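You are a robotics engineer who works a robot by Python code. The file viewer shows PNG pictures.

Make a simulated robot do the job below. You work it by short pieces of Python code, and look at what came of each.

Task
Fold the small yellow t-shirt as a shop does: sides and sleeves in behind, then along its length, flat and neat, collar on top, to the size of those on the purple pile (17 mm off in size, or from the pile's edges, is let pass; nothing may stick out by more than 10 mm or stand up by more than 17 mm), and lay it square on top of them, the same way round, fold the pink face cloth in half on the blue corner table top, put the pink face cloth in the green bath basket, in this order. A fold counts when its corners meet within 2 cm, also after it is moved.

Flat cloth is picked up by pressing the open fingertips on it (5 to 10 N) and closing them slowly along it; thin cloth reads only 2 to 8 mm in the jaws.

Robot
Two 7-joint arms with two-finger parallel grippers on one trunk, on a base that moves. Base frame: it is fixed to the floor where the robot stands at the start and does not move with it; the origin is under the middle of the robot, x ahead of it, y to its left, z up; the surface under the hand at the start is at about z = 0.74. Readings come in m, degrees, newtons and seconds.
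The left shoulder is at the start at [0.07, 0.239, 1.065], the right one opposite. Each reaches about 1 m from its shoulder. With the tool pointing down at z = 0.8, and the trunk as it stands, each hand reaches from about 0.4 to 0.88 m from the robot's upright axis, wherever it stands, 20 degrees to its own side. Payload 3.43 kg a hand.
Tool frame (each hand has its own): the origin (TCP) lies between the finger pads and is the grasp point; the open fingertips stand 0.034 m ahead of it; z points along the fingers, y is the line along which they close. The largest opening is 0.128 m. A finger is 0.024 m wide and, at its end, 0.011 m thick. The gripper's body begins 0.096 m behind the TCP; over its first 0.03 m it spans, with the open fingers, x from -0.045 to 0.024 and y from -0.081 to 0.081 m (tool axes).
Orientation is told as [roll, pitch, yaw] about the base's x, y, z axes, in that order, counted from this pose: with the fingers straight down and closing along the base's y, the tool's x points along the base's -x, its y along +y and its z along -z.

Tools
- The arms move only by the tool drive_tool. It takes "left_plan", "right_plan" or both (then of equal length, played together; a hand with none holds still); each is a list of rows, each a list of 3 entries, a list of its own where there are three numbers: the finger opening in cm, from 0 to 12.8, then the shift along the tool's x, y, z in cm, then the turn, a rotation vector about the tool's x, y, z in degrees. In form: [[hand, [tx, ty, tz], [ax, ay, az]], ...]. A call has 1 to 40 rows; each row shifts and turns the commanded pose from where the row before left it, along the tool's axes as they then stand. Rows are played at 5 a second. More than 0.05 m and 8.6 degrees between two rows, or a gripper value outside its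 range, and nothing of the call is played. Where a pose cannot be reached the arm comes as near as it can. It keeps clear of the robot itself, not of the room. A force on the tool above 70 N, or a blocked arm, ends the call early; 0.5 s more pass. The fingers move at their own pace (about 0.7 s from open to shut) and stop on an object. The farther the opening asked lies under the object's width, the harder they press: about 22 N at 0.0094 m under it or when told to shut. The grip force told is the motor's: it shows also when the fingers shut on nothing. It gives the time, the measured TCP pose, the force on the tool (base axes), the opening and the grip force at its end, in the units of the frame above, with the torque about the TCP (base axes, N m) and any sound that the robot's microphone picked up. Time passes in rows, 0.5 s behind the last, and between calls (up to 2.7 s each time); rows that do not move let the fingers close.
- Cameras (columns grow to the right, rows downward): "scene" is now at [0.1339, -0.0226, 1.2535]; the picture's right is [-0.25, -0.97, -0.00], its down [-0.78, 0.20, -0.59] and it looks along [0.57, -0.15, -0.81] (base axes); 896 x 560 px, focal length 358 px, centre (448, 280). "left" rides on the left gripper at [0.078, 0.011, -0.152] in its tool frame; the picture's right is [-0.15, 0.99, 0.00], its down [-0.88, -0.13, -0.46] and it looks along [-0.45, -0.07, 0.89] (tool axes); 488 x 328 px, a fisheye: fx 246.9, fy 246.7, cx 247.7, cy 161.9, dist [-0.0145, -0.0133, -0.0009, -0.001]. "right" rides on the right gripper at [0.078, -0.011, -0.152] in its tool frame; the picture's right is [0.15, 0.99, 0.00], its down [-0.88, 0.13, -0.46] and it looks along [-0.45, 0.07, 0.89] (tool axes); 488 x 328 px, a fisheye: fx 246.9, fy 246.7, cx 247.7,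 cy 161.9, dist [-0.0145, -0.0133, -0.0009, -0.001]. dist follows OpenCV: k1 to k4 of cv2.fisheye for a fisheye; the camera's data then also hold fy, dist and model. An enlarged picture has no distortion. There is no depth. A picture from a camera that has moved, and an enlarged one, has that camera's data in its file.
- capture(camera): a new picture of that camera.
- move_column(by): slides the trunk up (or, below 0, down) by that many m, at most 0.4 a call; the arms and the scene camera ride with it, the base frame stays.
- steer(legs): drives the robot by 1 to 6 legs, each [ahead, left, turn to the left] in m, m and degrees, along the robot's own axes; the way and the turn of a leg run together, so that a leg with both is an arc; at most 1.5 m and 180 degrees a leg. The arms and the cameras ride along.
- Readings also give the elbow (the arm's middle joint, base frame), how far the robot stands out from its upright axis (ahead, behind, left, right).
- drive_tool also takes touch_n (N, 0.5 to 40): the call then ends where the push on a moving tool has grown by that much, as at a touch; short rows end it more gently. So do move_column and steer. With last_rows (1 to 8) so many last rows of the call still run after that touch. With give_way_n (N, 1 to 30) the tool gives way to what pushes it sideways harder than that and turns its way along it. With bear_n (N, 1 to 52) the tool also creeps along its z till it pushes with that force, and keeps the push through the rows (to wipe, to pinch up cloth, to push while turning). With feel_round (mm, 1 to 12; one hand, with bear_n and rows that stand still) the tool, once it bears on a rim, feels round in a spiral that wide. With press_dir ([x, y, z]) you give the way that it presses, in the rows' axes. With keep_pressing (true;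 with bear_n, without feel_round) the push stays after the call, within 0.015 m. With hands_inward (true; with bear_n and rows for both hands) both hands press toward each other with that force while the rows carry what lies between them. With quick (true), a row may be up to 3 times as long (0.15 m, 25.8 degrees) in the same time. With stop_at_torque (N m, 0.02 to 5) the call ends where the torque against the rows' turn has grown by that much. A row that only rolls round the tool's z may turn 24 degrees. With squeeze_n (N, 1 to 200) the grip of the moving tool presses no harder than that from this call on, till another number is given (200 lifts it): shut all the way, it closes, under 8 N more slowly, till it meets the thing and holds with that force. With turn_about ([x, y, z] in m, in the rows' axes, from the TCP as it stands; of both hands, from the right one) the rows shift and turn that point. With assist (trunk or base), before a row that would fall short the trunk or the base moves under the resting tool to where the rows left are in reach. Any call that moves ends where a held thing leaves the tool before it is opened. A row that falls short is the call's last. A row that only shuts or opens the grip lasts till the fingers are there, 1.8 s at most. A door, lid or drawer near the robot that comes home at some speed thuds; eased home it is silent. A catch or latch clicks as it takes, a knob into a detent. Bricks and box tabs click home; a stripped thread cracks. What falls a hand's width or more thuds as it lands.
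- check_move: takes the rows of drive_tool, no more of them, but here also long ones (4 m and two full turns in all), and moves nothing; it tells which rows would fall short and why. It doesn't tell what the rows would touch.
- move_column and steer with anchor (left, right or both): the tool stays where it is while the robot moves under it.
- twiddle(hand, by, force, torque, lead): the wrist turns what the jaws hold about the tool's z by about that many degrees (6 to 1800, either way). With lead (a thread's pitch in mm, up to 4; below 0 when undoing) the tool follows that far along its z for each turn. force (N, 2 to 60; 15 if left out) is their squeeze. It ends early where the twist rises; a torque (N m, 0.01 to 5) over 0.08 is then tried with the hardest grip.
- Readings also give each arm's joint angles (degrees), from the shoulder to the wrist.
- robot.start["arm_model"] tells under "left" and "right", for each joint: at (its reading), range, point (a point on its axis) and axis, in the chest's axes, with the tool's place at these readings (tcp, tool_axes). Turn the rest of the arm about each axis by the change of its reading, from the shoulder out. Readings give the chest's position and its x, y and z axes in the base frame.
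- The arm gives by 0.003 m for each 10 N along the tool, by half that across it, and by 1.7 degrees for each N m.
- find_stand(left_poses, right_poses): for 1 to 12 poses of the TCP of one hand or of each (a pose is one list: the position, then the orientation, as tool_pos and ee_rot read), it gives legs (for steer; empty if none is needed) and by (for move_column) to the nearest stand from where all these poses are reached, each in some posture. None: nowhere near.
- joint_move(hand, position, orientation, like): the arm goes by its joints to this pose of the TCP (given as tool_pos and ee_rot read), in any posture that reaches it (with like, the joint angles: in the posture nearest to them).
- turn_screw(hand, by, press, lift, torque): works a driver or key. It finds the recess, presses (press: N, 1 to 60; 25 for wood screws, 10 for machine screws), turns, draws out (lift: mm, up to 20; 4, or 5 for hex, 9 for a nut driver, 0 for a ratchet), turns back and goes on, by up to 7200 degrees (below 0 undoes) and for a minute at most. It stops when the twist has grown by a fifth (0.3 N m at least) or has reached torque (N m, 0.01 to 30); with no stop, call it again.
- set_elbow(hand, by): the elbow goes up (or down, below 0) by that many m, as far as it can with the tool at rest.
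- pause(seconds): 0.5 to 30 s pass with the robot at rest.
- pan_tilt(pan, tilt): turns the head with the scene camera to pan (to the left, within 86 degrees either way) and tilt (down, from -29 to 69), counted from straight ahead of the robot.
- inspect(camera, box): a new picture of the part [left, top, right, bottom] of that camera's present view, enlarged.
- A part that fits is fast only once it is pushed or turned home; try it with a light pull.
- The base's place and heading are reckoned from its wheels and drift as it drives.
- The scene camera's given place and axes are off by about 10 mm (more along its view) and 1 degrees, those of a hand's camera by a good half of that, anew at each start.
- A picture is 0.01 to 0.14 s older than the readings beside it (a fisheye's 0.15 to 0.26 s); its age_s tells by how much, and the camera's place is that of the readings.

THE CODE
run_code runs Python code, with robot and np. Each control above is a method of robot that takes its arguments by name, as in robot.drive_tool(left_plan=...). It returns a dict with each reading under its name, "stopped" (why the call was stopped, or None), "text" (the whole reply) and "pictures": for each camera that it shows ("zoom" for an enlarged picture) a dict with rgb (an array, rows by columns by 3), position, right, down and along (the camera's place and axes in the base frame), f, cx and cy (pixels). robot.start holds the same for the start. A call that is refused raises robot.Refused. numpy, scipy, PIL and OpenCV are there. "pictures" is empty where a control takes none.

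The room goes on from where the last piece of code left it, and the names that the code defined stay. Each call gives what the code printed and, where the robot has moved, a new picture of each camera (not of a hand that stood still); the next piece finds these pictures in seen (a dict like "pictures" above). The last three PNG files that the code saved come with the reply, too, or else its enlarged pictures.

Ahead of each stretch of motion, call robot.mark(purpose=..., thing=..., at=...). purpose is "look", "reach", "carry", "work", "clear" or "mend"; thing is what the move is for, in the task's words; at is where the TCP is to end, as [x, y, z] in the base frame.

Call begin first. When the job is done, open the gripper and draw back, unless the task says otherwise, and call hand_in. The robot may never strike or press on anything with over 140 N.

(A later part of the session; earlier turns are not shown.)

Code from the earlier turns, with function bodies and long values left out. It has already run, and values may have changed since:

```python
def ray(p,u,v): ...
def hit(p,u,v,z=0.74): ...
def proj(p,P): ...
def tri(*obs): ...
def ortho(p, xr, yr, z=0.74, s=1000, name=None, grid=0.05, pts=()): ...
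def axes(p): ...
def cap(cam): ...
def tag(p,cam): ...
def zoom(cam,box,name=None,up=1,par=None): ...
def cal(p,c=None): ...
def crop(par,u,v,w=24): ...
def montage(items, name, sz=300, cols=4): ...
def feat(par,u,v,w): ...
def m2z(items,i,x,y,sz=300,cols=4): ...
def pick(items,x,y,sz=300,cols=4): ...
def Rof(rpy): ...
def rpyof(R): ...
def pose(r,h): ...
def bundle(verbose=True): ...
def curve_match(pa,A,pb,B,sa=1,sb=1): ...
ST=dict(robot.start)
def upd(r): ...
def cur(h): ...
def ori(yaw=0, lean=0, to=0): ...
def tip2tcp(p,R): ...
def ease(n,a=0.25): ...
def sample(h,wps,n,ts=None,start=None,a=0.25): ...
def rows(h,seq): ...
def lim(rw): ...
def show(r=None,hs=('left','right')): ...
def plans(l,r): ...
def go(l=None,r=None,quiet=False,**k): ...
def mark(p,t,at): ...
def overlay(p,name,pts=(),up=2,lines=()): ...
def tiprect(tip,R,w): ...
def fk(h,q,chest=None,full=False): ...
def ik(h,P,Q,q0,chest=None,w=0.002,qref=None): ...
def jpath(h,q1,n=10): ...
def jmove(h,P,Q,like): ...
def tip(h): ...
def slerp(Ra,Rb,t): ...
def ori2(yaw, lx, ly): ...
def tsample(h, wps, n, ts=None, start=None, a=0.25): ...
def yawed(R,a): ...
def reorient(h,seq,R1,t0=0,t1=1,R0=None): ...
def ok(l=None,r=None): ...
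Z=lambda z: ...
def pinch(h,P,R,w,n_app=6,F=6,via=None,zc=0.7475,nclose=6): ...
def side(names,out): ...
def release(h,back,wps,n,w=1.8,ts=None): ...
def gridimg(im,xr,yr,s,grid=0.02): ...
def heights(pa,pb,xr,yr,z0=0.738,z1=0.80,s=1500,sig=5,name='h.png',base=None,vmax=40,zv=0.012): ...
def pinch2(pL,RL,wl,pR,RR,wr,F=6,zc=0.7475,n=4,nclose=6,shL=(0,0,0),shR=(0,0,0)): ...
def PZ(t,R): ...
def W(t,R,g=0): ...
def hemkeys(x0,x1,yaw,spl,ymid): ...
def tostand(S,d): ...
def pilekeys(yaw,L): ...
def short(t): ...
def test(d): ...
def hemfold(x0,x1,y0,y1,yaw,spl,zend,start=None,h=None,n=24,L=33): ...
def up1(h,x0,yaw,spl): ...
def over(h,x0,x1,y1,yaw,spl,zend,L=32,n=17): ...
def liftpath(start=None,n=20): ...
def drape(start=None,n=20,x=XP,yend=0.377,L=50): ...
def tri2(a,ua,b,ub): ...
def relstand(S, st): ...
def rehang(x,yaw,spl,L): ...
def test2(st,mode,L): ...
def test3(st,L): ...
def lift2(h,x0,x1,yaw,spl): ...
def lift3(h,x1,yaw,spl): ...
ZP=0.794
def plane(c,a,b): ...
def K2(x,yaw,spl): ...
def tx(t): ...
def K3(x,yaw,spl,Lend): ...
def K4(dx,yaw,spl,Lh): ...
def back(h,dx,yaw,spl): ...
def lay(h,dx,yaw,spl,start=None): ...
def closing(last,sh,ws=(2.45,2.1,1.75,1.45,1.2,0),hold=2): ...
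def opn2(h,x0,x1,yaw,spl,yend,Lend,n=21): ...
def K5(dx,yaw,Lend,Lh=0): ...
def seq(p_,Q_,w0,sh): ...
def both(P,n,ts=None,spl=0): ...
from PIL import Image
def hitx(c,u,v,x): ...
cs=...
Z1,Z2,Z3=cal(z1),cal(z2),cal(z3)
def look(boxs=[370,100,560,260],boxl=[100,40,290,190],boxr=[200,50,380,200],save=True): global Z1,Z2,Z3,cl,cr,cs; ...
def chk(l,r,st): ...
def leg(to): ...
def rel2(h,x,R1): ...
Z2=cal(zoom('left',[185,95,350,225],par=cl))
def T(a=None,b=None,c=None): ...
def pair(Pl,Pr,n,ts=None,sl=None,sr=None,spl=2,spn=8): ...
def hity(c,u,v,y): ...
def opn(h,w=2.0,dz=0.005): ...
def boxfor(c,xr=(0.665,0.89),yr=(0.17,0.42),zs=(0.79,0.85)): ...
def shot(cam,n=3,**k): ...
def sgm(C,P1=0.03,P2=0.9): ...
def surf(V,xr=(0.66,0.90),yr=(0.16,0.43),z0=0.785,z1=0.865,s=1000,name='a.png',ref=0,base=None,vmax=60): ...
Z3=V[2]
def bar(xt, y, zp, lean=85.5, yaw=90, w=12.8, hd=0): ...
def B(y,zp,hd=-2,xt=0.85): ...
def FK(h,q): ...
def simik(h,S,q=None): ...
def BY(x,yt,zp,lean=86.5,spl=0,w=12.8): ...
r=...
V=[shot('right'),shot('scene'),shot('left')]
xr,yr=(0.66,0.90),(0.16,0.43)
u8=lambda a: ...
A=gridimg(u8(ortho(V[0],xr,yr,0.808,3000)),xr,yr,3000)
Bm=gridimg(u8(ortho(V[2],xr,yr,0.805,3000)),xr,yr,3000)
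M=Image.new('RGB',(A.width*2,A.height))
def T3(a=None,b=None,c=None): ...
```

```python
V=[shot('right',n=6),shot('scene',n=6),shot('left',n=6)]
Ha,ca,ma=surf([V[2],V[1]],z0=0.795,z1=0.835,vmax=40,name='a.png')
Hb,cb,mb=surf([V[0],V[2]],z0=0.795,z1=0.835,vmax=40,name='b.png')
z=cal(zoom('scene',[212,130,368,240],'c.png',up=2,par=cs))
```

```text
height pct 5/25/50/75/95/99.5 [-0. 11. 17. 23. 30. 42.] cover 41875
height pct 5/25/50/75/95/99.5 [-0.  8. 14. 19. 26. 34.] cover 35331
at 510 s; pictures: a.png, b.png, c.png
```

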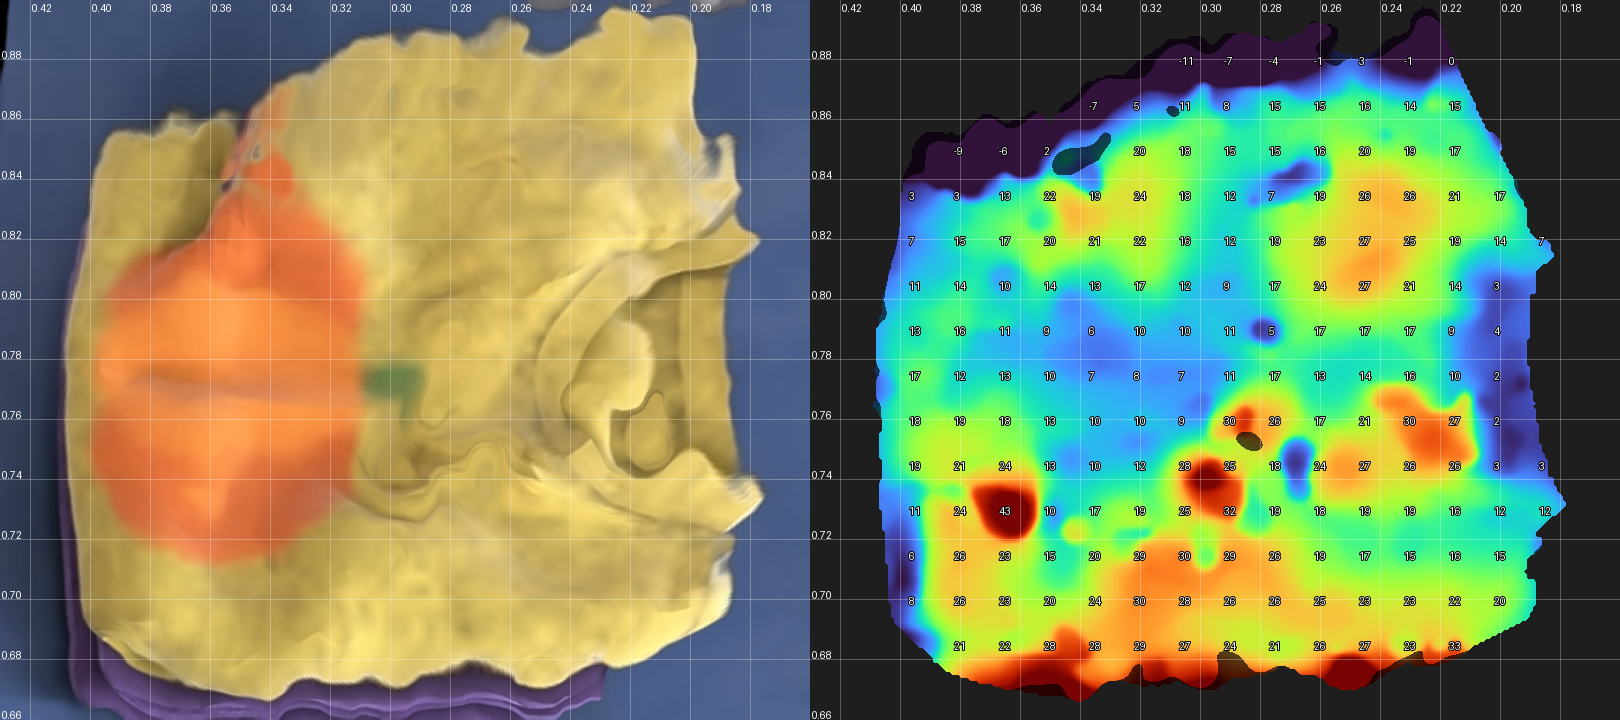

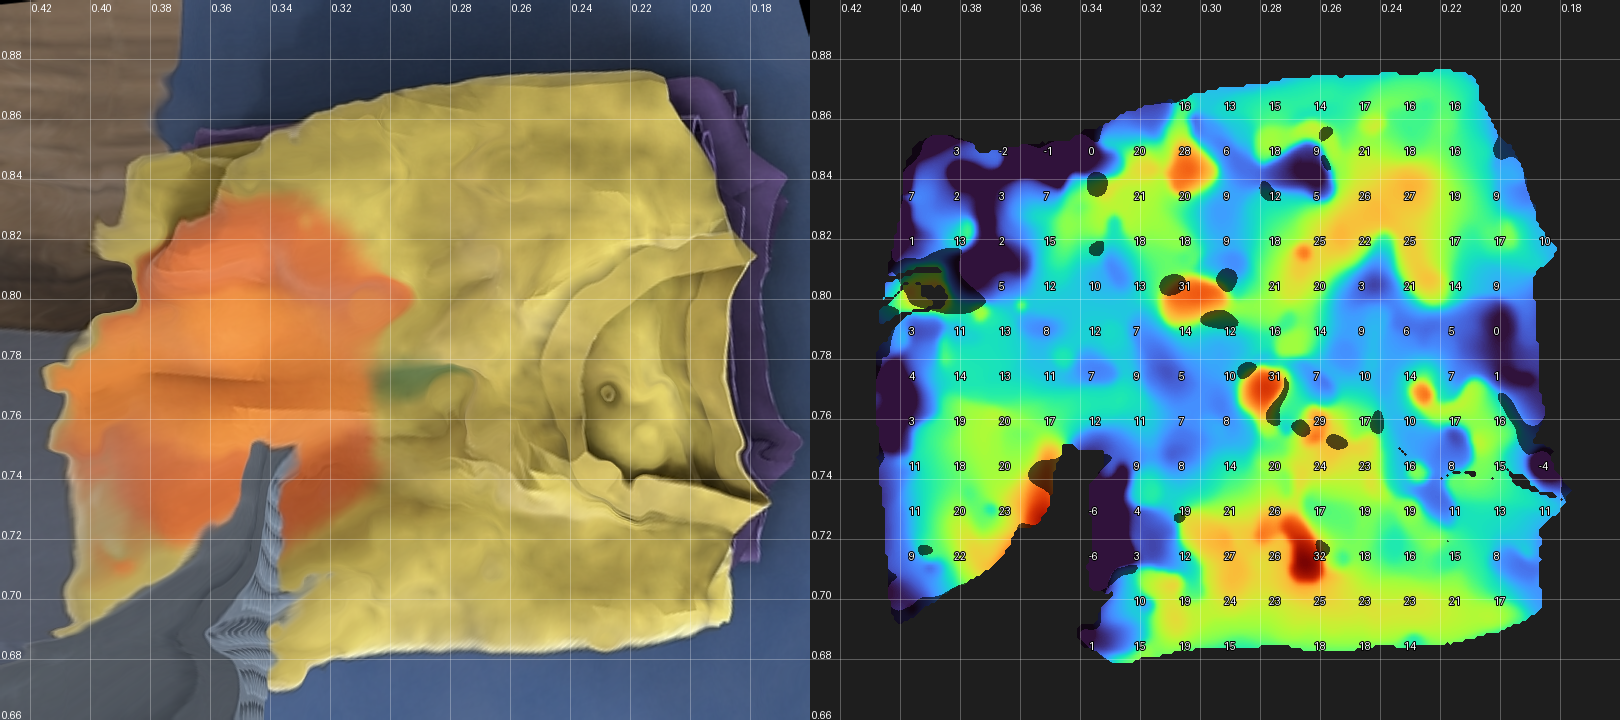

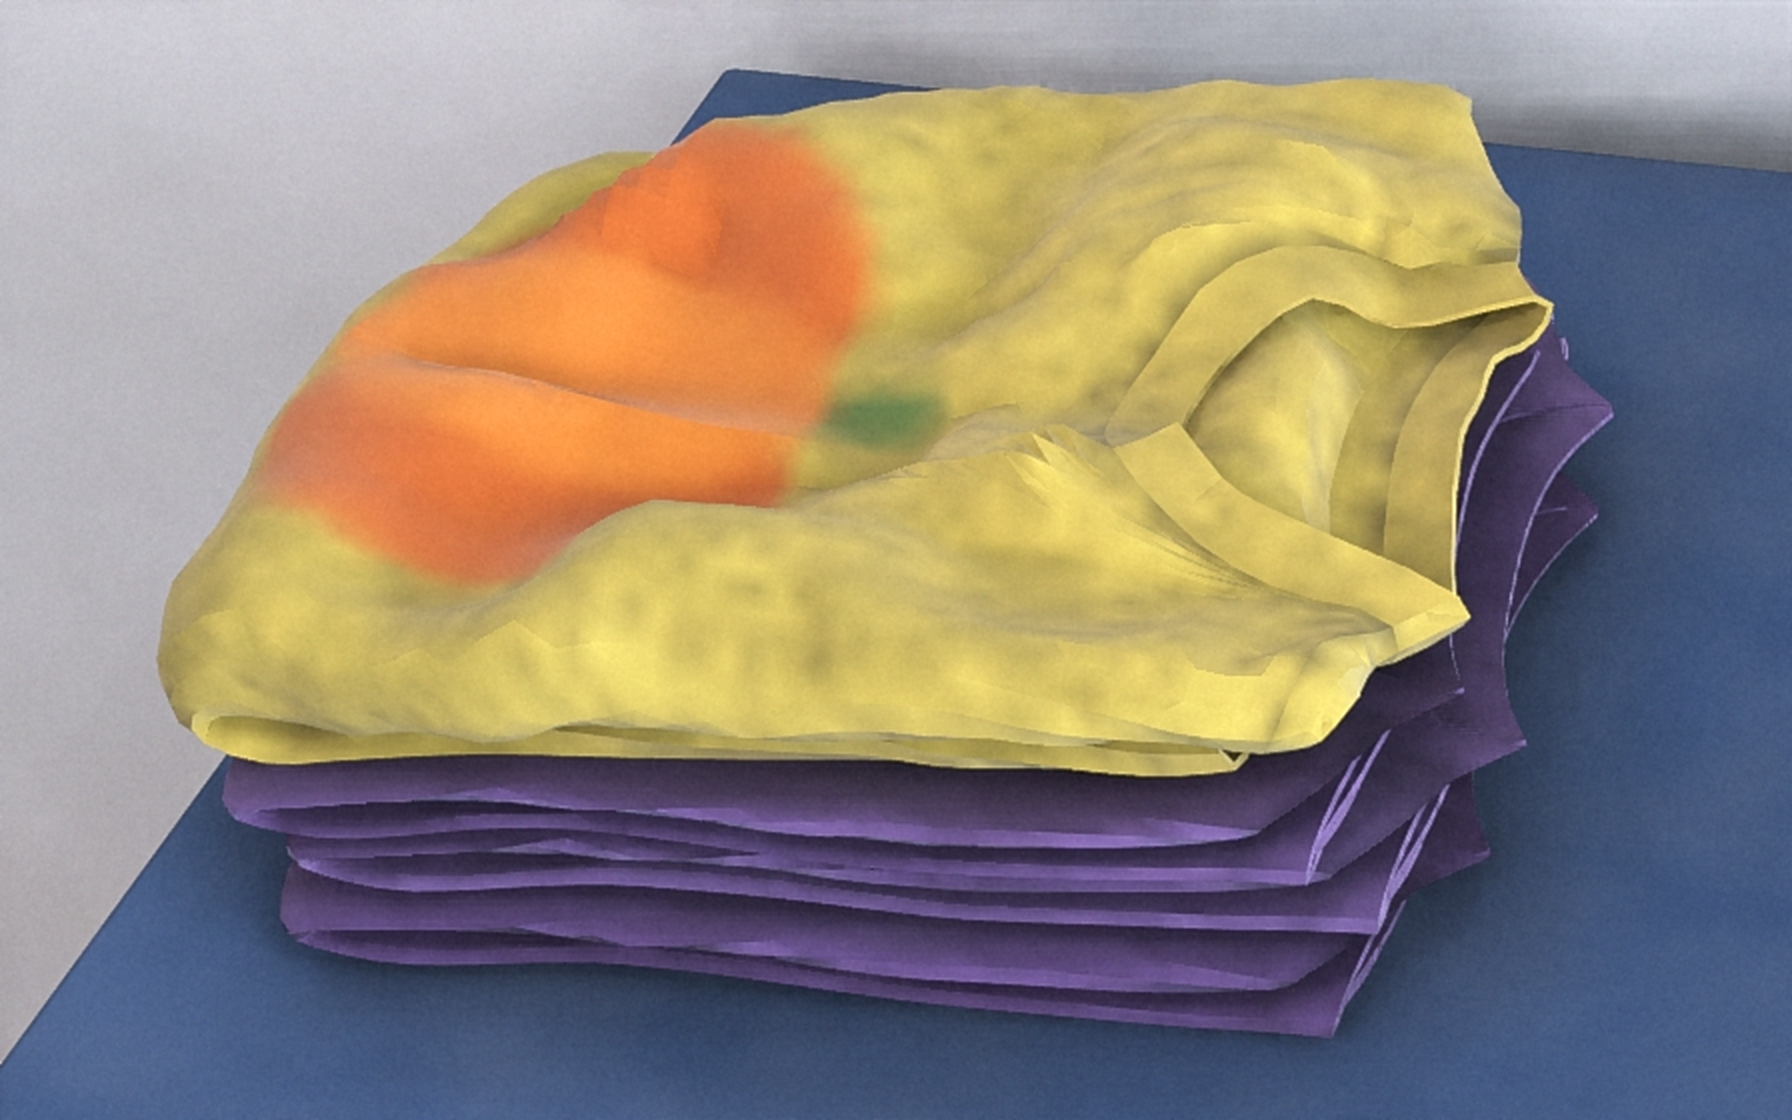

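```python
r=tsample('right',[([0.75,0.28,0.955],ori2(-180,-2,58),11),BY(0.704,0.385,0.845,spl=-5)],13,ts=[0.5,1])
r+=tsample('right',[BY(0.709,0.385,0.783,spl=-5)],8,start=r[-1])
r+=[r[-1]]*3
print(np.round([min((p+0.034*R[:,2]+s_*R[:,1]*(g/200+0.011))[2] for s_ in(1,-1)) for p,R,g in r],3))
S=simik('right',r);print(min(x[1][3][2] for x in S),S[-1][0].round(0))
if ok(None,r):
    mark('work','small yellow t-shirt',r[-1][0])
    o=go(None,r);print(ST['right_elbow'])
    if not o['stopped']:
        r=tsample('right',[BY(0.71,0.383,0.835,spl=-5),BY(0.77,0.365,0.853,spl=-2),BY(0.829,0.352,0.835,spl=0),BY(0.823,0.352,0.787,spl=0)],19,ts=[0.24,0.45,0.68,1])
        r+=[r[-1]]*3
        S=simik('right',r);print(min(x[1][3][2] for x in S))
        if ok(None,r):
            mark('work','small yellow t-shirt',r[-1][0])
            o=go(None,r);print(ST['right_elbow'])
            if not o['stopped']:
                r=tsample('right',[BY(0.823,0.35,0.845),([0.82,0.24,0.965],ori2(-180,2,55),11),([0.815,0.13,0.97],ori2(-180,2,26),10)],17,ts=[0.25,0.62,1])
                if ok(None,r):
                    mark('clear','small yellow t-shirt',r[-1][0])
                    o=go(None,r)
                    look(boxs=[205,95,395,255],boxl=[100,0,260,150],boxr=[130,30,310,220])
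```

```text
[0.934 0.93  0.924 0.917 0.91  0.903 0.896 0.887 0.877 0.866 0.856 0.849 0.845 0.841 0.833 0.823 0.814 0.805 0.795 0.787 0.783 0.783 0.783 0.783]
0.8715957738636908 [ 61.  12. -71.  76. -52.  18.  21.]
{'right_plan': (np.float64(2.38), np.float64(5.63))} every row is in reach
right [0.7116, 0.3556, 0.8616] [-86.0, 0.1, -174.9] w 0.1263 g 0.0 F [2.7, 3.2, 9.6] q [62.2, 12.6, -73.0, 76.7, -51.6, 17.4, 22.4]
t 514.6 chest [0.115, -0.0721, 1.0687]
[0.638, -0.206, 0.879]
0.87981770790558
{'right_plan': (np.float64(2.49), np.float64(0.92))} every row is in reach
right [0.8238, 0.3226, 0.8637] [-86.6, 0.1, -179.9] w 0.1265 g 0.1 F [4.9, 2.4, 8.4] q [61.8, 11.3, -62.7, 60.8, -46.7, 29.2, 12.1]
t 519.1 chest [0.1155, -0.0721, 1.0687]
[0.637, -0.199, 0.881]
{'right_plan': (np.float64(2.96), np.float64(6.12))} every row is in reach
right [0.8128, 0.1135, 0.9971] [-26.4, 1.7, 178.9] w 0.1 g 0.0 F [1.6, 1.2, 0.9] q [116.0, 25.4, -112.0, 81.0, -57.3, 58.7, 67.8]
t 523.2 chest [0.116, -0.0723, 1.0668]
at 523 s; pictures: scene, right, a.png, b.png, c.png
```

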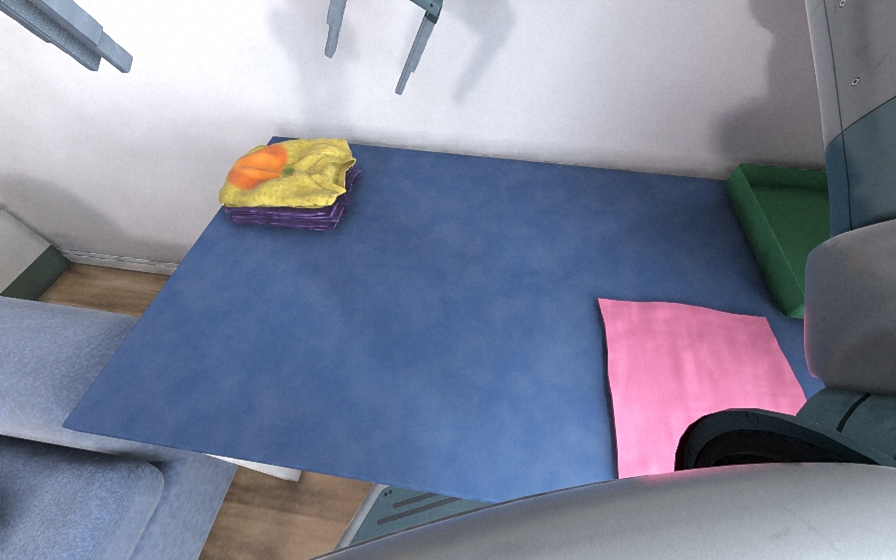

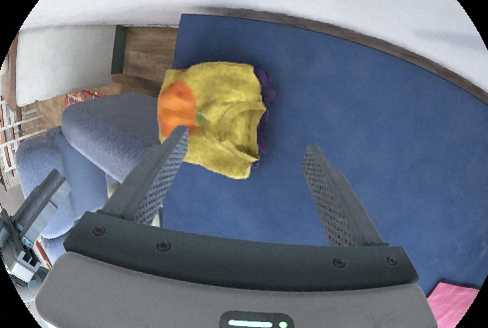

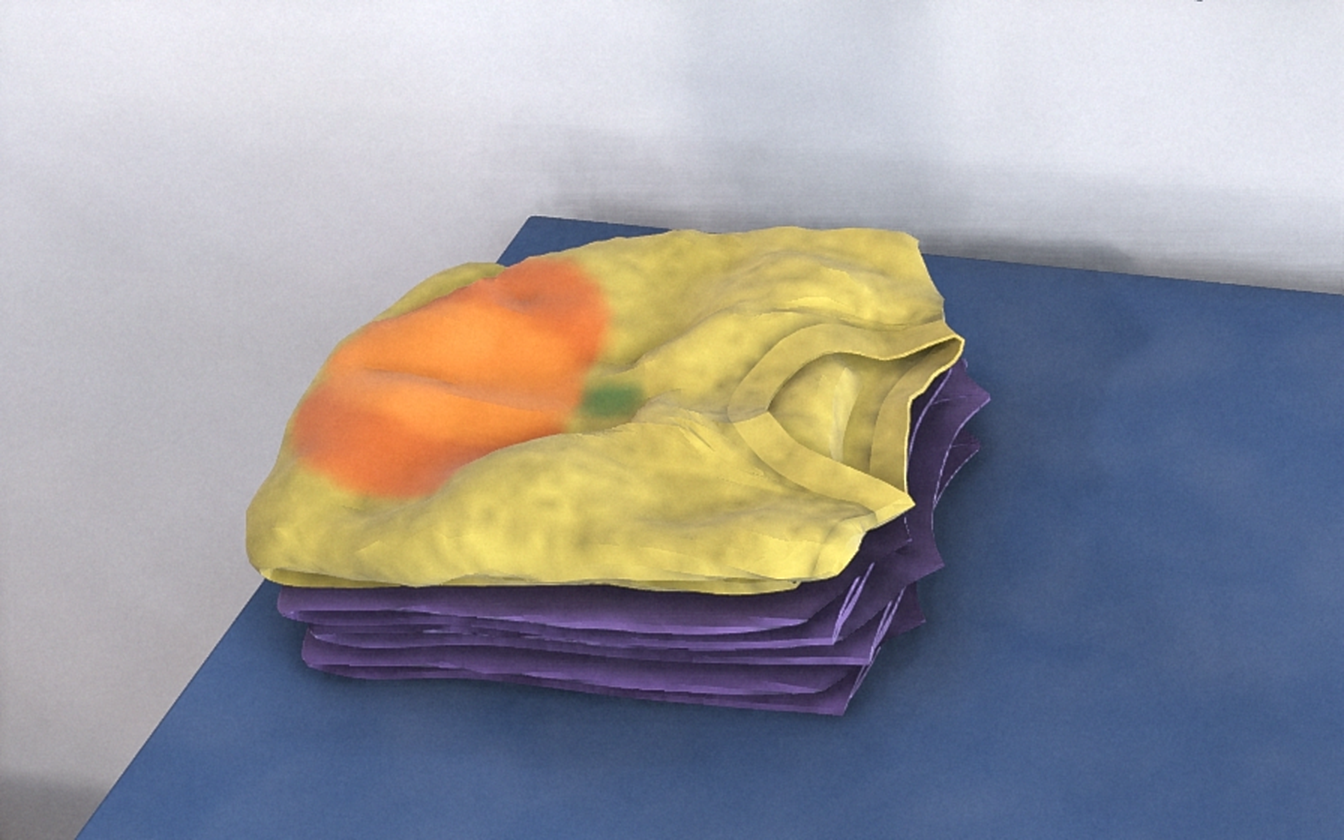

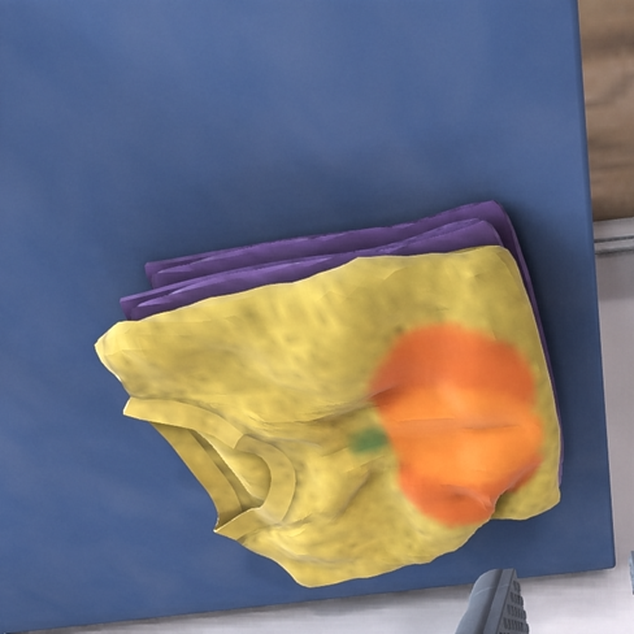

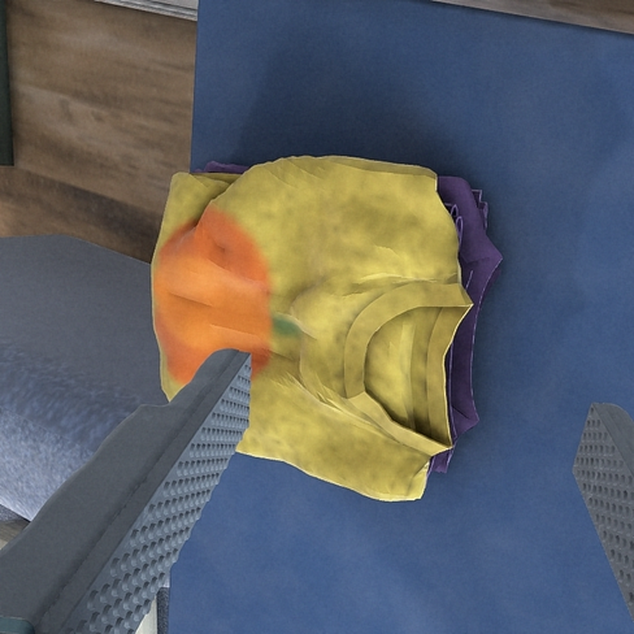

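```python
V=[shot('right',n=6),shot('scene',n=6),shot('left',n=6)]
Ha,ca,ma=surf([V[2],V[1]],z0=0.79,z1=0.83,vmax=40,name='a.png')
Hb,cb,mb=surf(V,z0=0.79,z1=0.83,vmax=40,name='c.png')
xr,yr=(0.66,0.90),(0.16,0.43)
A=gridimg(u8(ortho(V[0],xr,yr,0.803,3000)),xr,yr,3000);Bm=gridimg(u8(ortho(V[2],xr,yr,0.797,3000)),xr,yr,3000)
M=Image.new('RGB',(A.width*2,A.height));M.paste(A,(0,0));M.paste(Bm,(A.width,0));M.save('b.png')
print('far tip',T3((963,340),(215,530),(473,305)))
print('near tip',T3((914,505),(124,412),(453,450)))
print('near shoulder',T3((846,570),(95,346),(422,497)))
print('far shoulder',T3((917,238),(302,586),(436,172)))
print('near bump',T3((425,580),(358,257)))
```

```text
height pct 5/25/50/75/95/99.5 [-3.  9. 13. 17. 23. 39.] cover 42344
height pct 5/25/50/75/95/99.5 [-1.  9. 13. 16. 20. 24.] cover 35345
far tip (array([0.8138, 0.1786, 0.8026]), [0.0007, 0.0002, 0.0008])
near tip (array([0.7288, 0.1762, 0.799 ]), [0.0007, 0.001, 0.001])
near shoulder (array([0.6925, 0.1891, 0.8015]), [0.001, 0.0006, 0.0006])
far shoulder (array([0.8731, 0.2096, 0.8038]), [0.0016, 0.0017, 0.0015])
near bump (array([0.6772, 0.3303, 0.7975]), [0.0006, 0.0006])
at 523 s; pictures: a.png, c.png, b.png
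```

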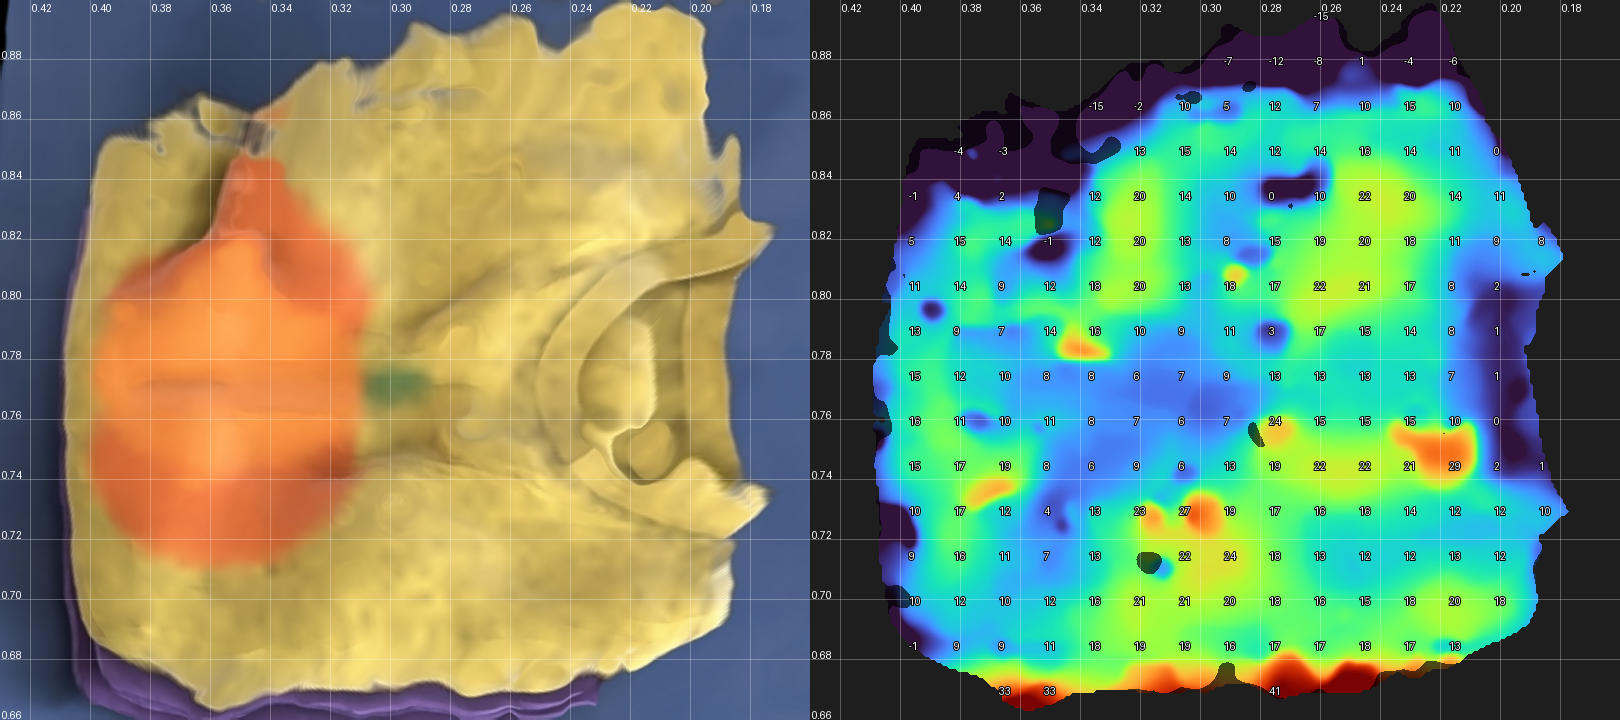

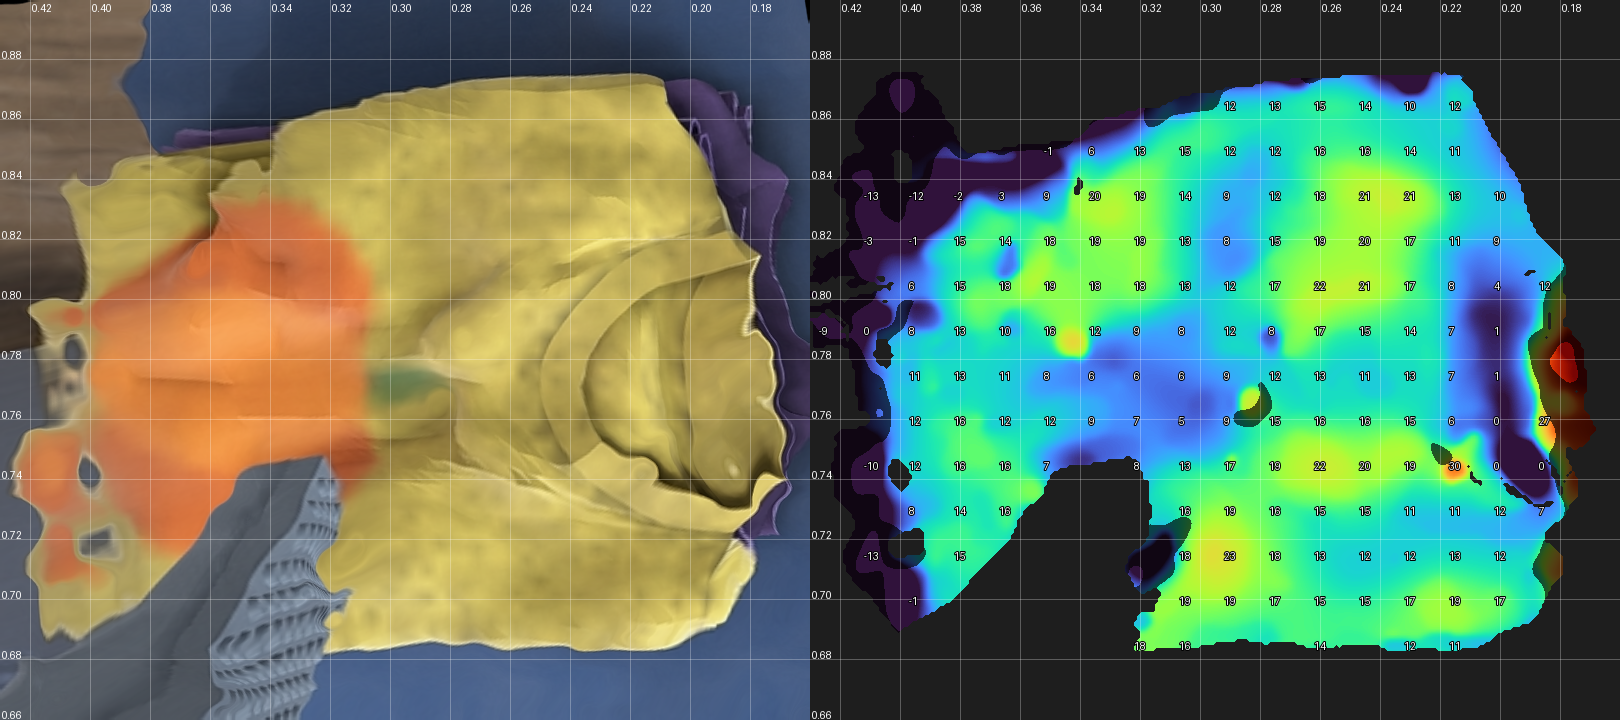

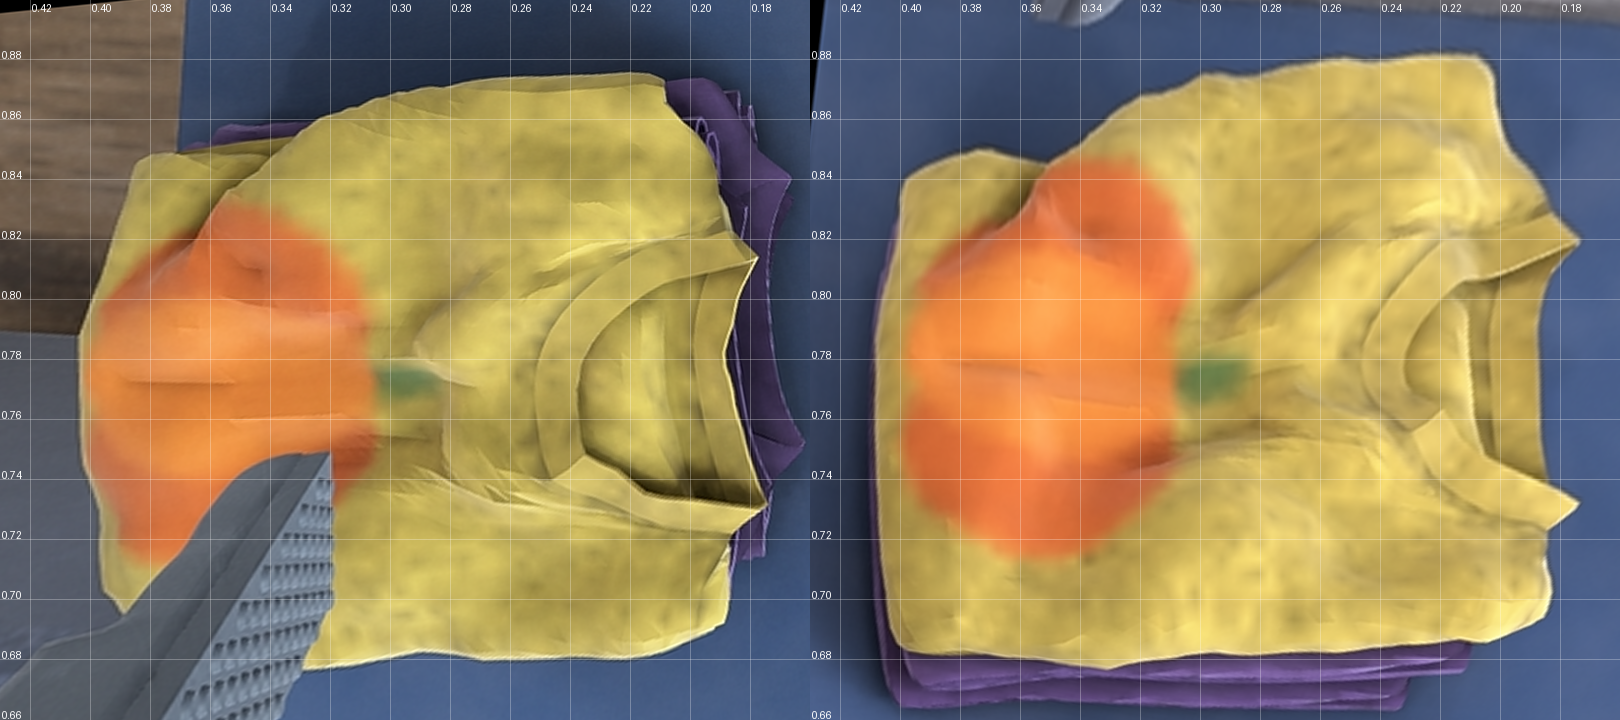

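```python
Rf=ori2(2,17,0)
l=tsample('left',[([0.84,0.30,0.91],Rf,4),([0.897,0.255,0.85],Rf,4.2),([0.900,0.25,0.799],Rf,4.2),([0.885,0.25,0.796],Rf,4.2),([0.867,0.25,0.796],Rf,4.2)],27,ts=[0.28,0.48,0.66,0.82,1.0])
l+=[l[-1]]*3
l+=tsample('left',[([0.883,0.25,0.82],Rf,4.2),([0.875,0.26,0.87],Rf,4.2),([0.815,0.29,0.935],ori2(0,13,0),4.2)],10,start=l[-1])
r=tsample('right',[([0.78,-0.04,0.99],ori2(-135,0,12),6),([0.72,-0.18,0.99],ori2(-90,0,0),4),([0.66,-0.26,0.98],ori2(-45,0,0),3),([0.62,-0.30,0.97],ori2(0,0,0),3)],27,ts=[0.26,0.52,0.76,1],a=0.15)
r+=[r[-1]]*13
print(min(x[1][3][2] for x in simik('left',l)),min(x[1][3][2] for x in simik('right',r)),simik('right',r)[-1][0].round(0))
print(ok(l,r))
```

```text
1.0126505662369119 1.1512737662398833 [ 125.   74.  -99.  128.  -67.  103. -104.]
{'left_plan': (np.float64(3.49), np.float64(1.5)), 'right_plan': (np.float64(2.68), np.float64(7.79))} every row is in reach
True
at 523 s; pictures: scene
```

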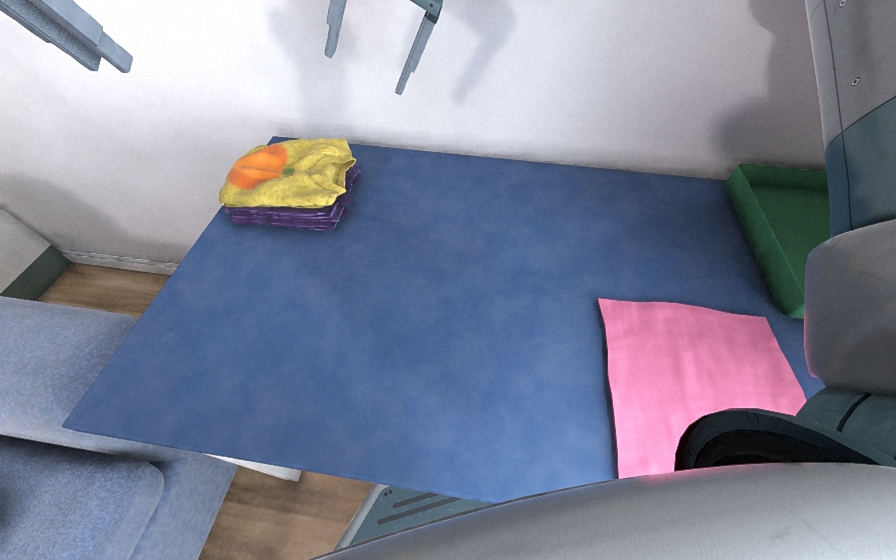

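```python
r=tsample('right',[([0.82,0.05,0.97],ori2(-180,2,32),3)],8);r+=[r[-1]]*32
if ok(l,r):
    mark('work','small yellow t-shirt',l[27][0])
    o=go(l,r);print(ST['left_elbow'])
    look(boxs=[205,95,395,255],boxl=[90,0,370,200],boxr=[130,40,260,190])
```

```text
{'left_plan': (np.float64(3.49), np.float64(1.5)), 'right_plan': (np.float64(1.25), np.float64(0.86))} every row is in reach
left [0.8079, 0.2908, 0.9675] [0.0, -12.9, 0.0] w 0.0423 g 0.1 F [0.6, -0.8, 0.3] q [91.5, 17.8, -69.5, 66.9, -103.5, 98.1, -153.3]
right [0.819, 0.032, 0.998] [-31.9, 1.6, 179.0] w 0.0302 g 0.0 F [1.7, 1.3, 0.7] q [116.1, 38.0, -111.3, 89.8, -57.7, 55.9, 63.5]
t 532.5 chest [0.1168, -0.0734, 1.0682]
[0.454, 0.412, 1.091]
at 533 s; pictures: scene, right, left, a.png, b.png, c.png
```

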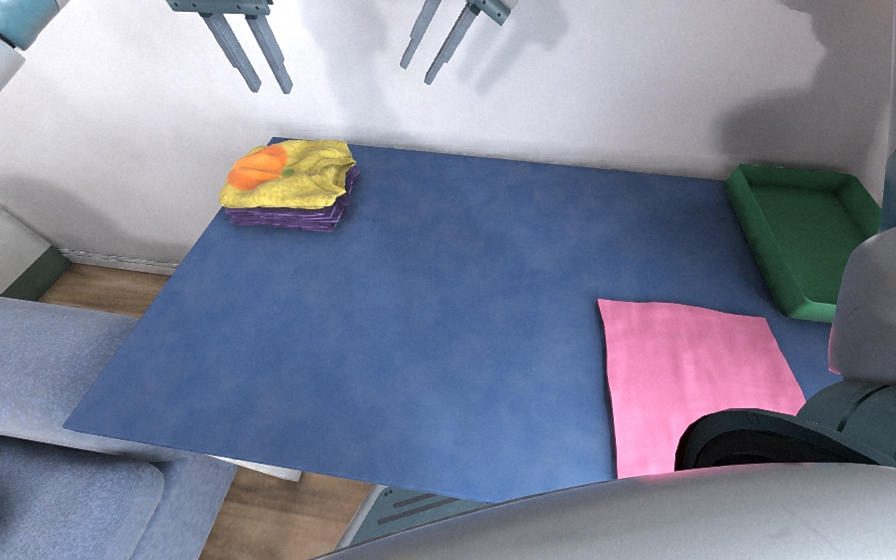

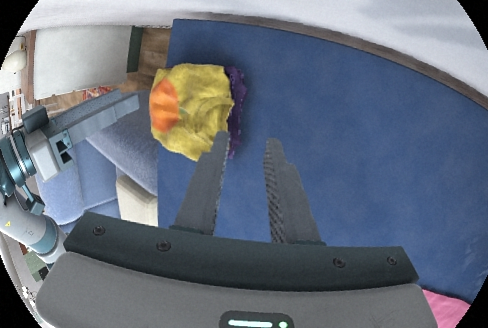

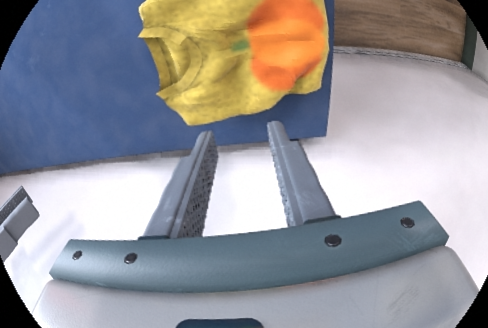

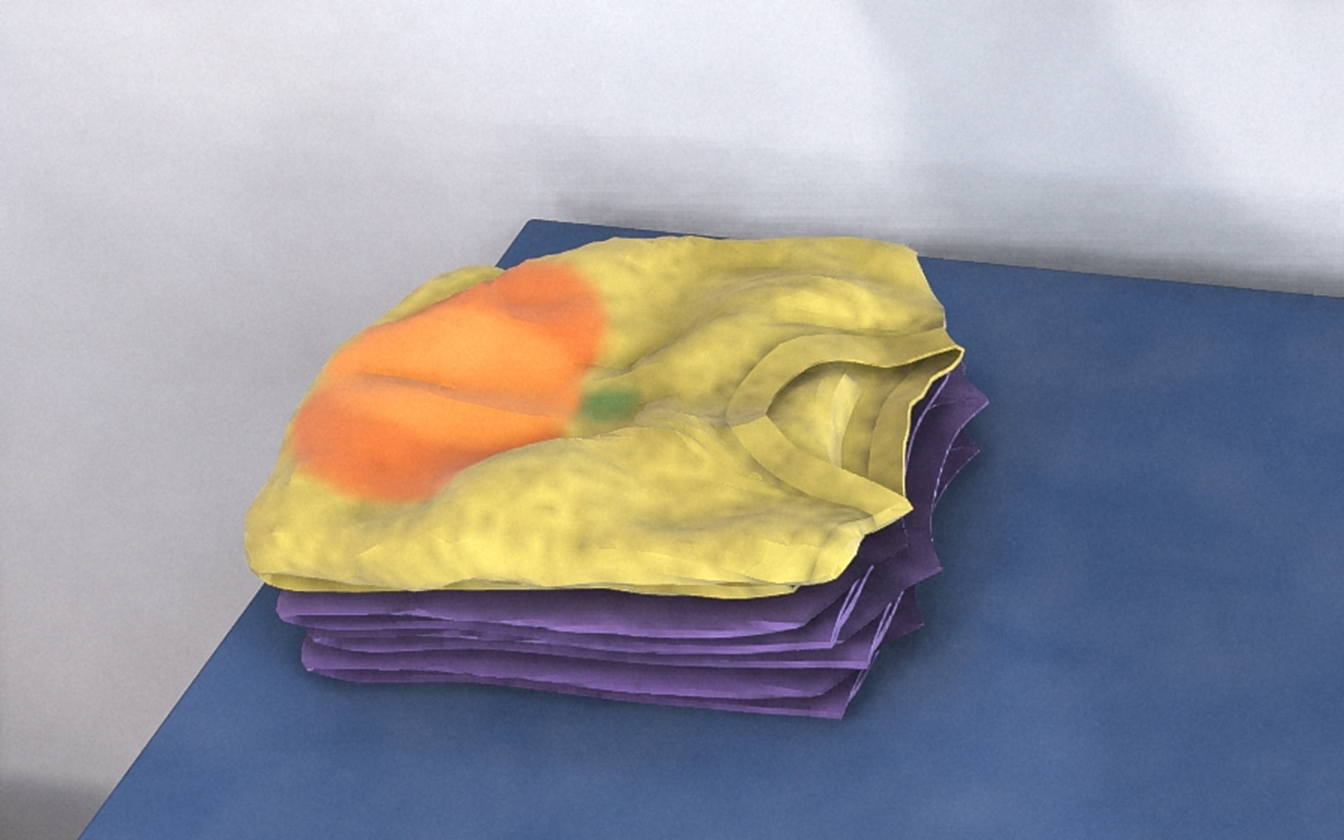

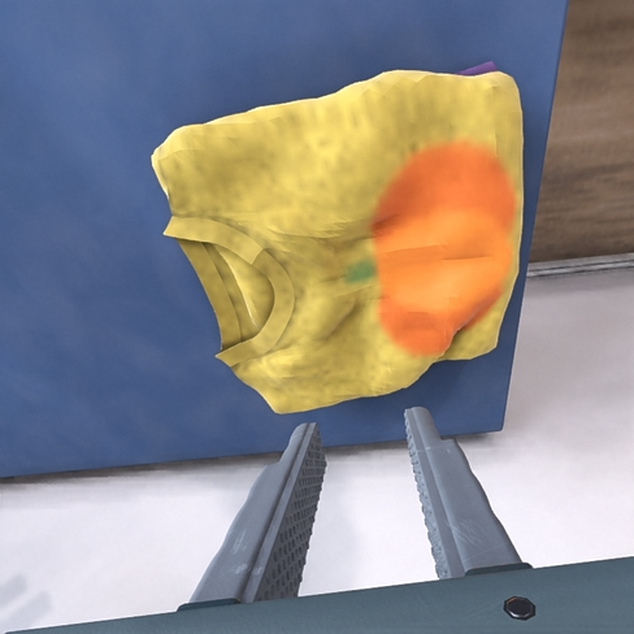

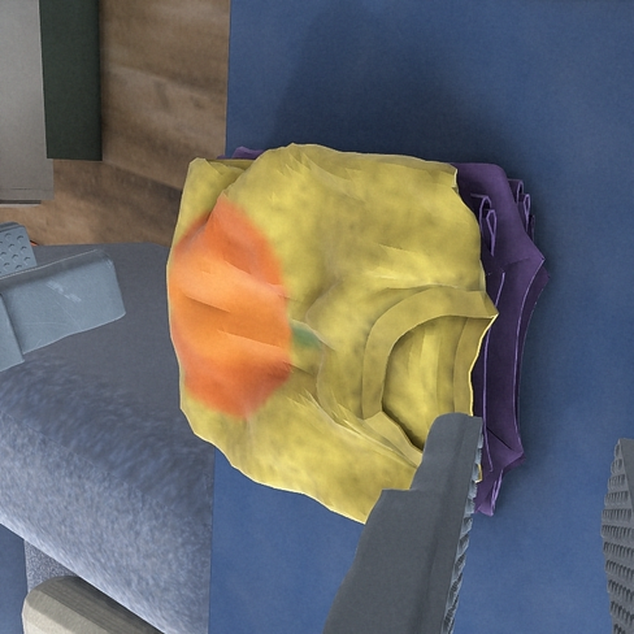

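```python
V=[shot('left',n=6),shot('scene',n=6),shot('right',n=6)]
Hb,cb,mb=surf(V,z0=0.79,z1=0.83,vmax=40,name='a.png')
xr,yr=(0.66,0.90),(0.16,0.43)
A=gridimg(u8(ortho(V[2],xr,yr,0.803,3000)),xr,yr,3000);Bm=gridimg(u8(ortho(V[0],xr,yr,0.803,3000)),xr,yr,3000)
M=Image.new('RGB',(A.width*2,A.height));M.paste(A,(0,0));M.paste(Bm,(A.width,0));M.save('b.png')
print('far shoulder',T3((916,250),(276,413),(456,166)))
print('near bump',T3((425,585),(392,70)))
print('near tip',T3((912,510),(163,233)),'far tip',T3((963,350),(215,356),(498,316)))
ZB=cal(zoom('scene',[700,140,896,340],'c.png',up=1.5,par=cs))
```

```text
height pct 5/25/50/75/95/99.5 [ 2. 10. 13. 17. 21. 24.] cover 38158
far shoulder (array([0.8695, 0.2095, 0.8016]), [0.0012, 0.0013, 0.0011])
near bump (array([0.6773, 0.3309, 0.7973]), [0.0009, 0.0009])
near tip (array([0.7289, 0.177 , 0.7978]), [0.0003, 0.0003]) far tip (array([0.8115, 0.178 , 0.8014]), [0.0004, 0.0001, 0.0005])
at 533 s; pictures: a.png, b.png, c.png
```

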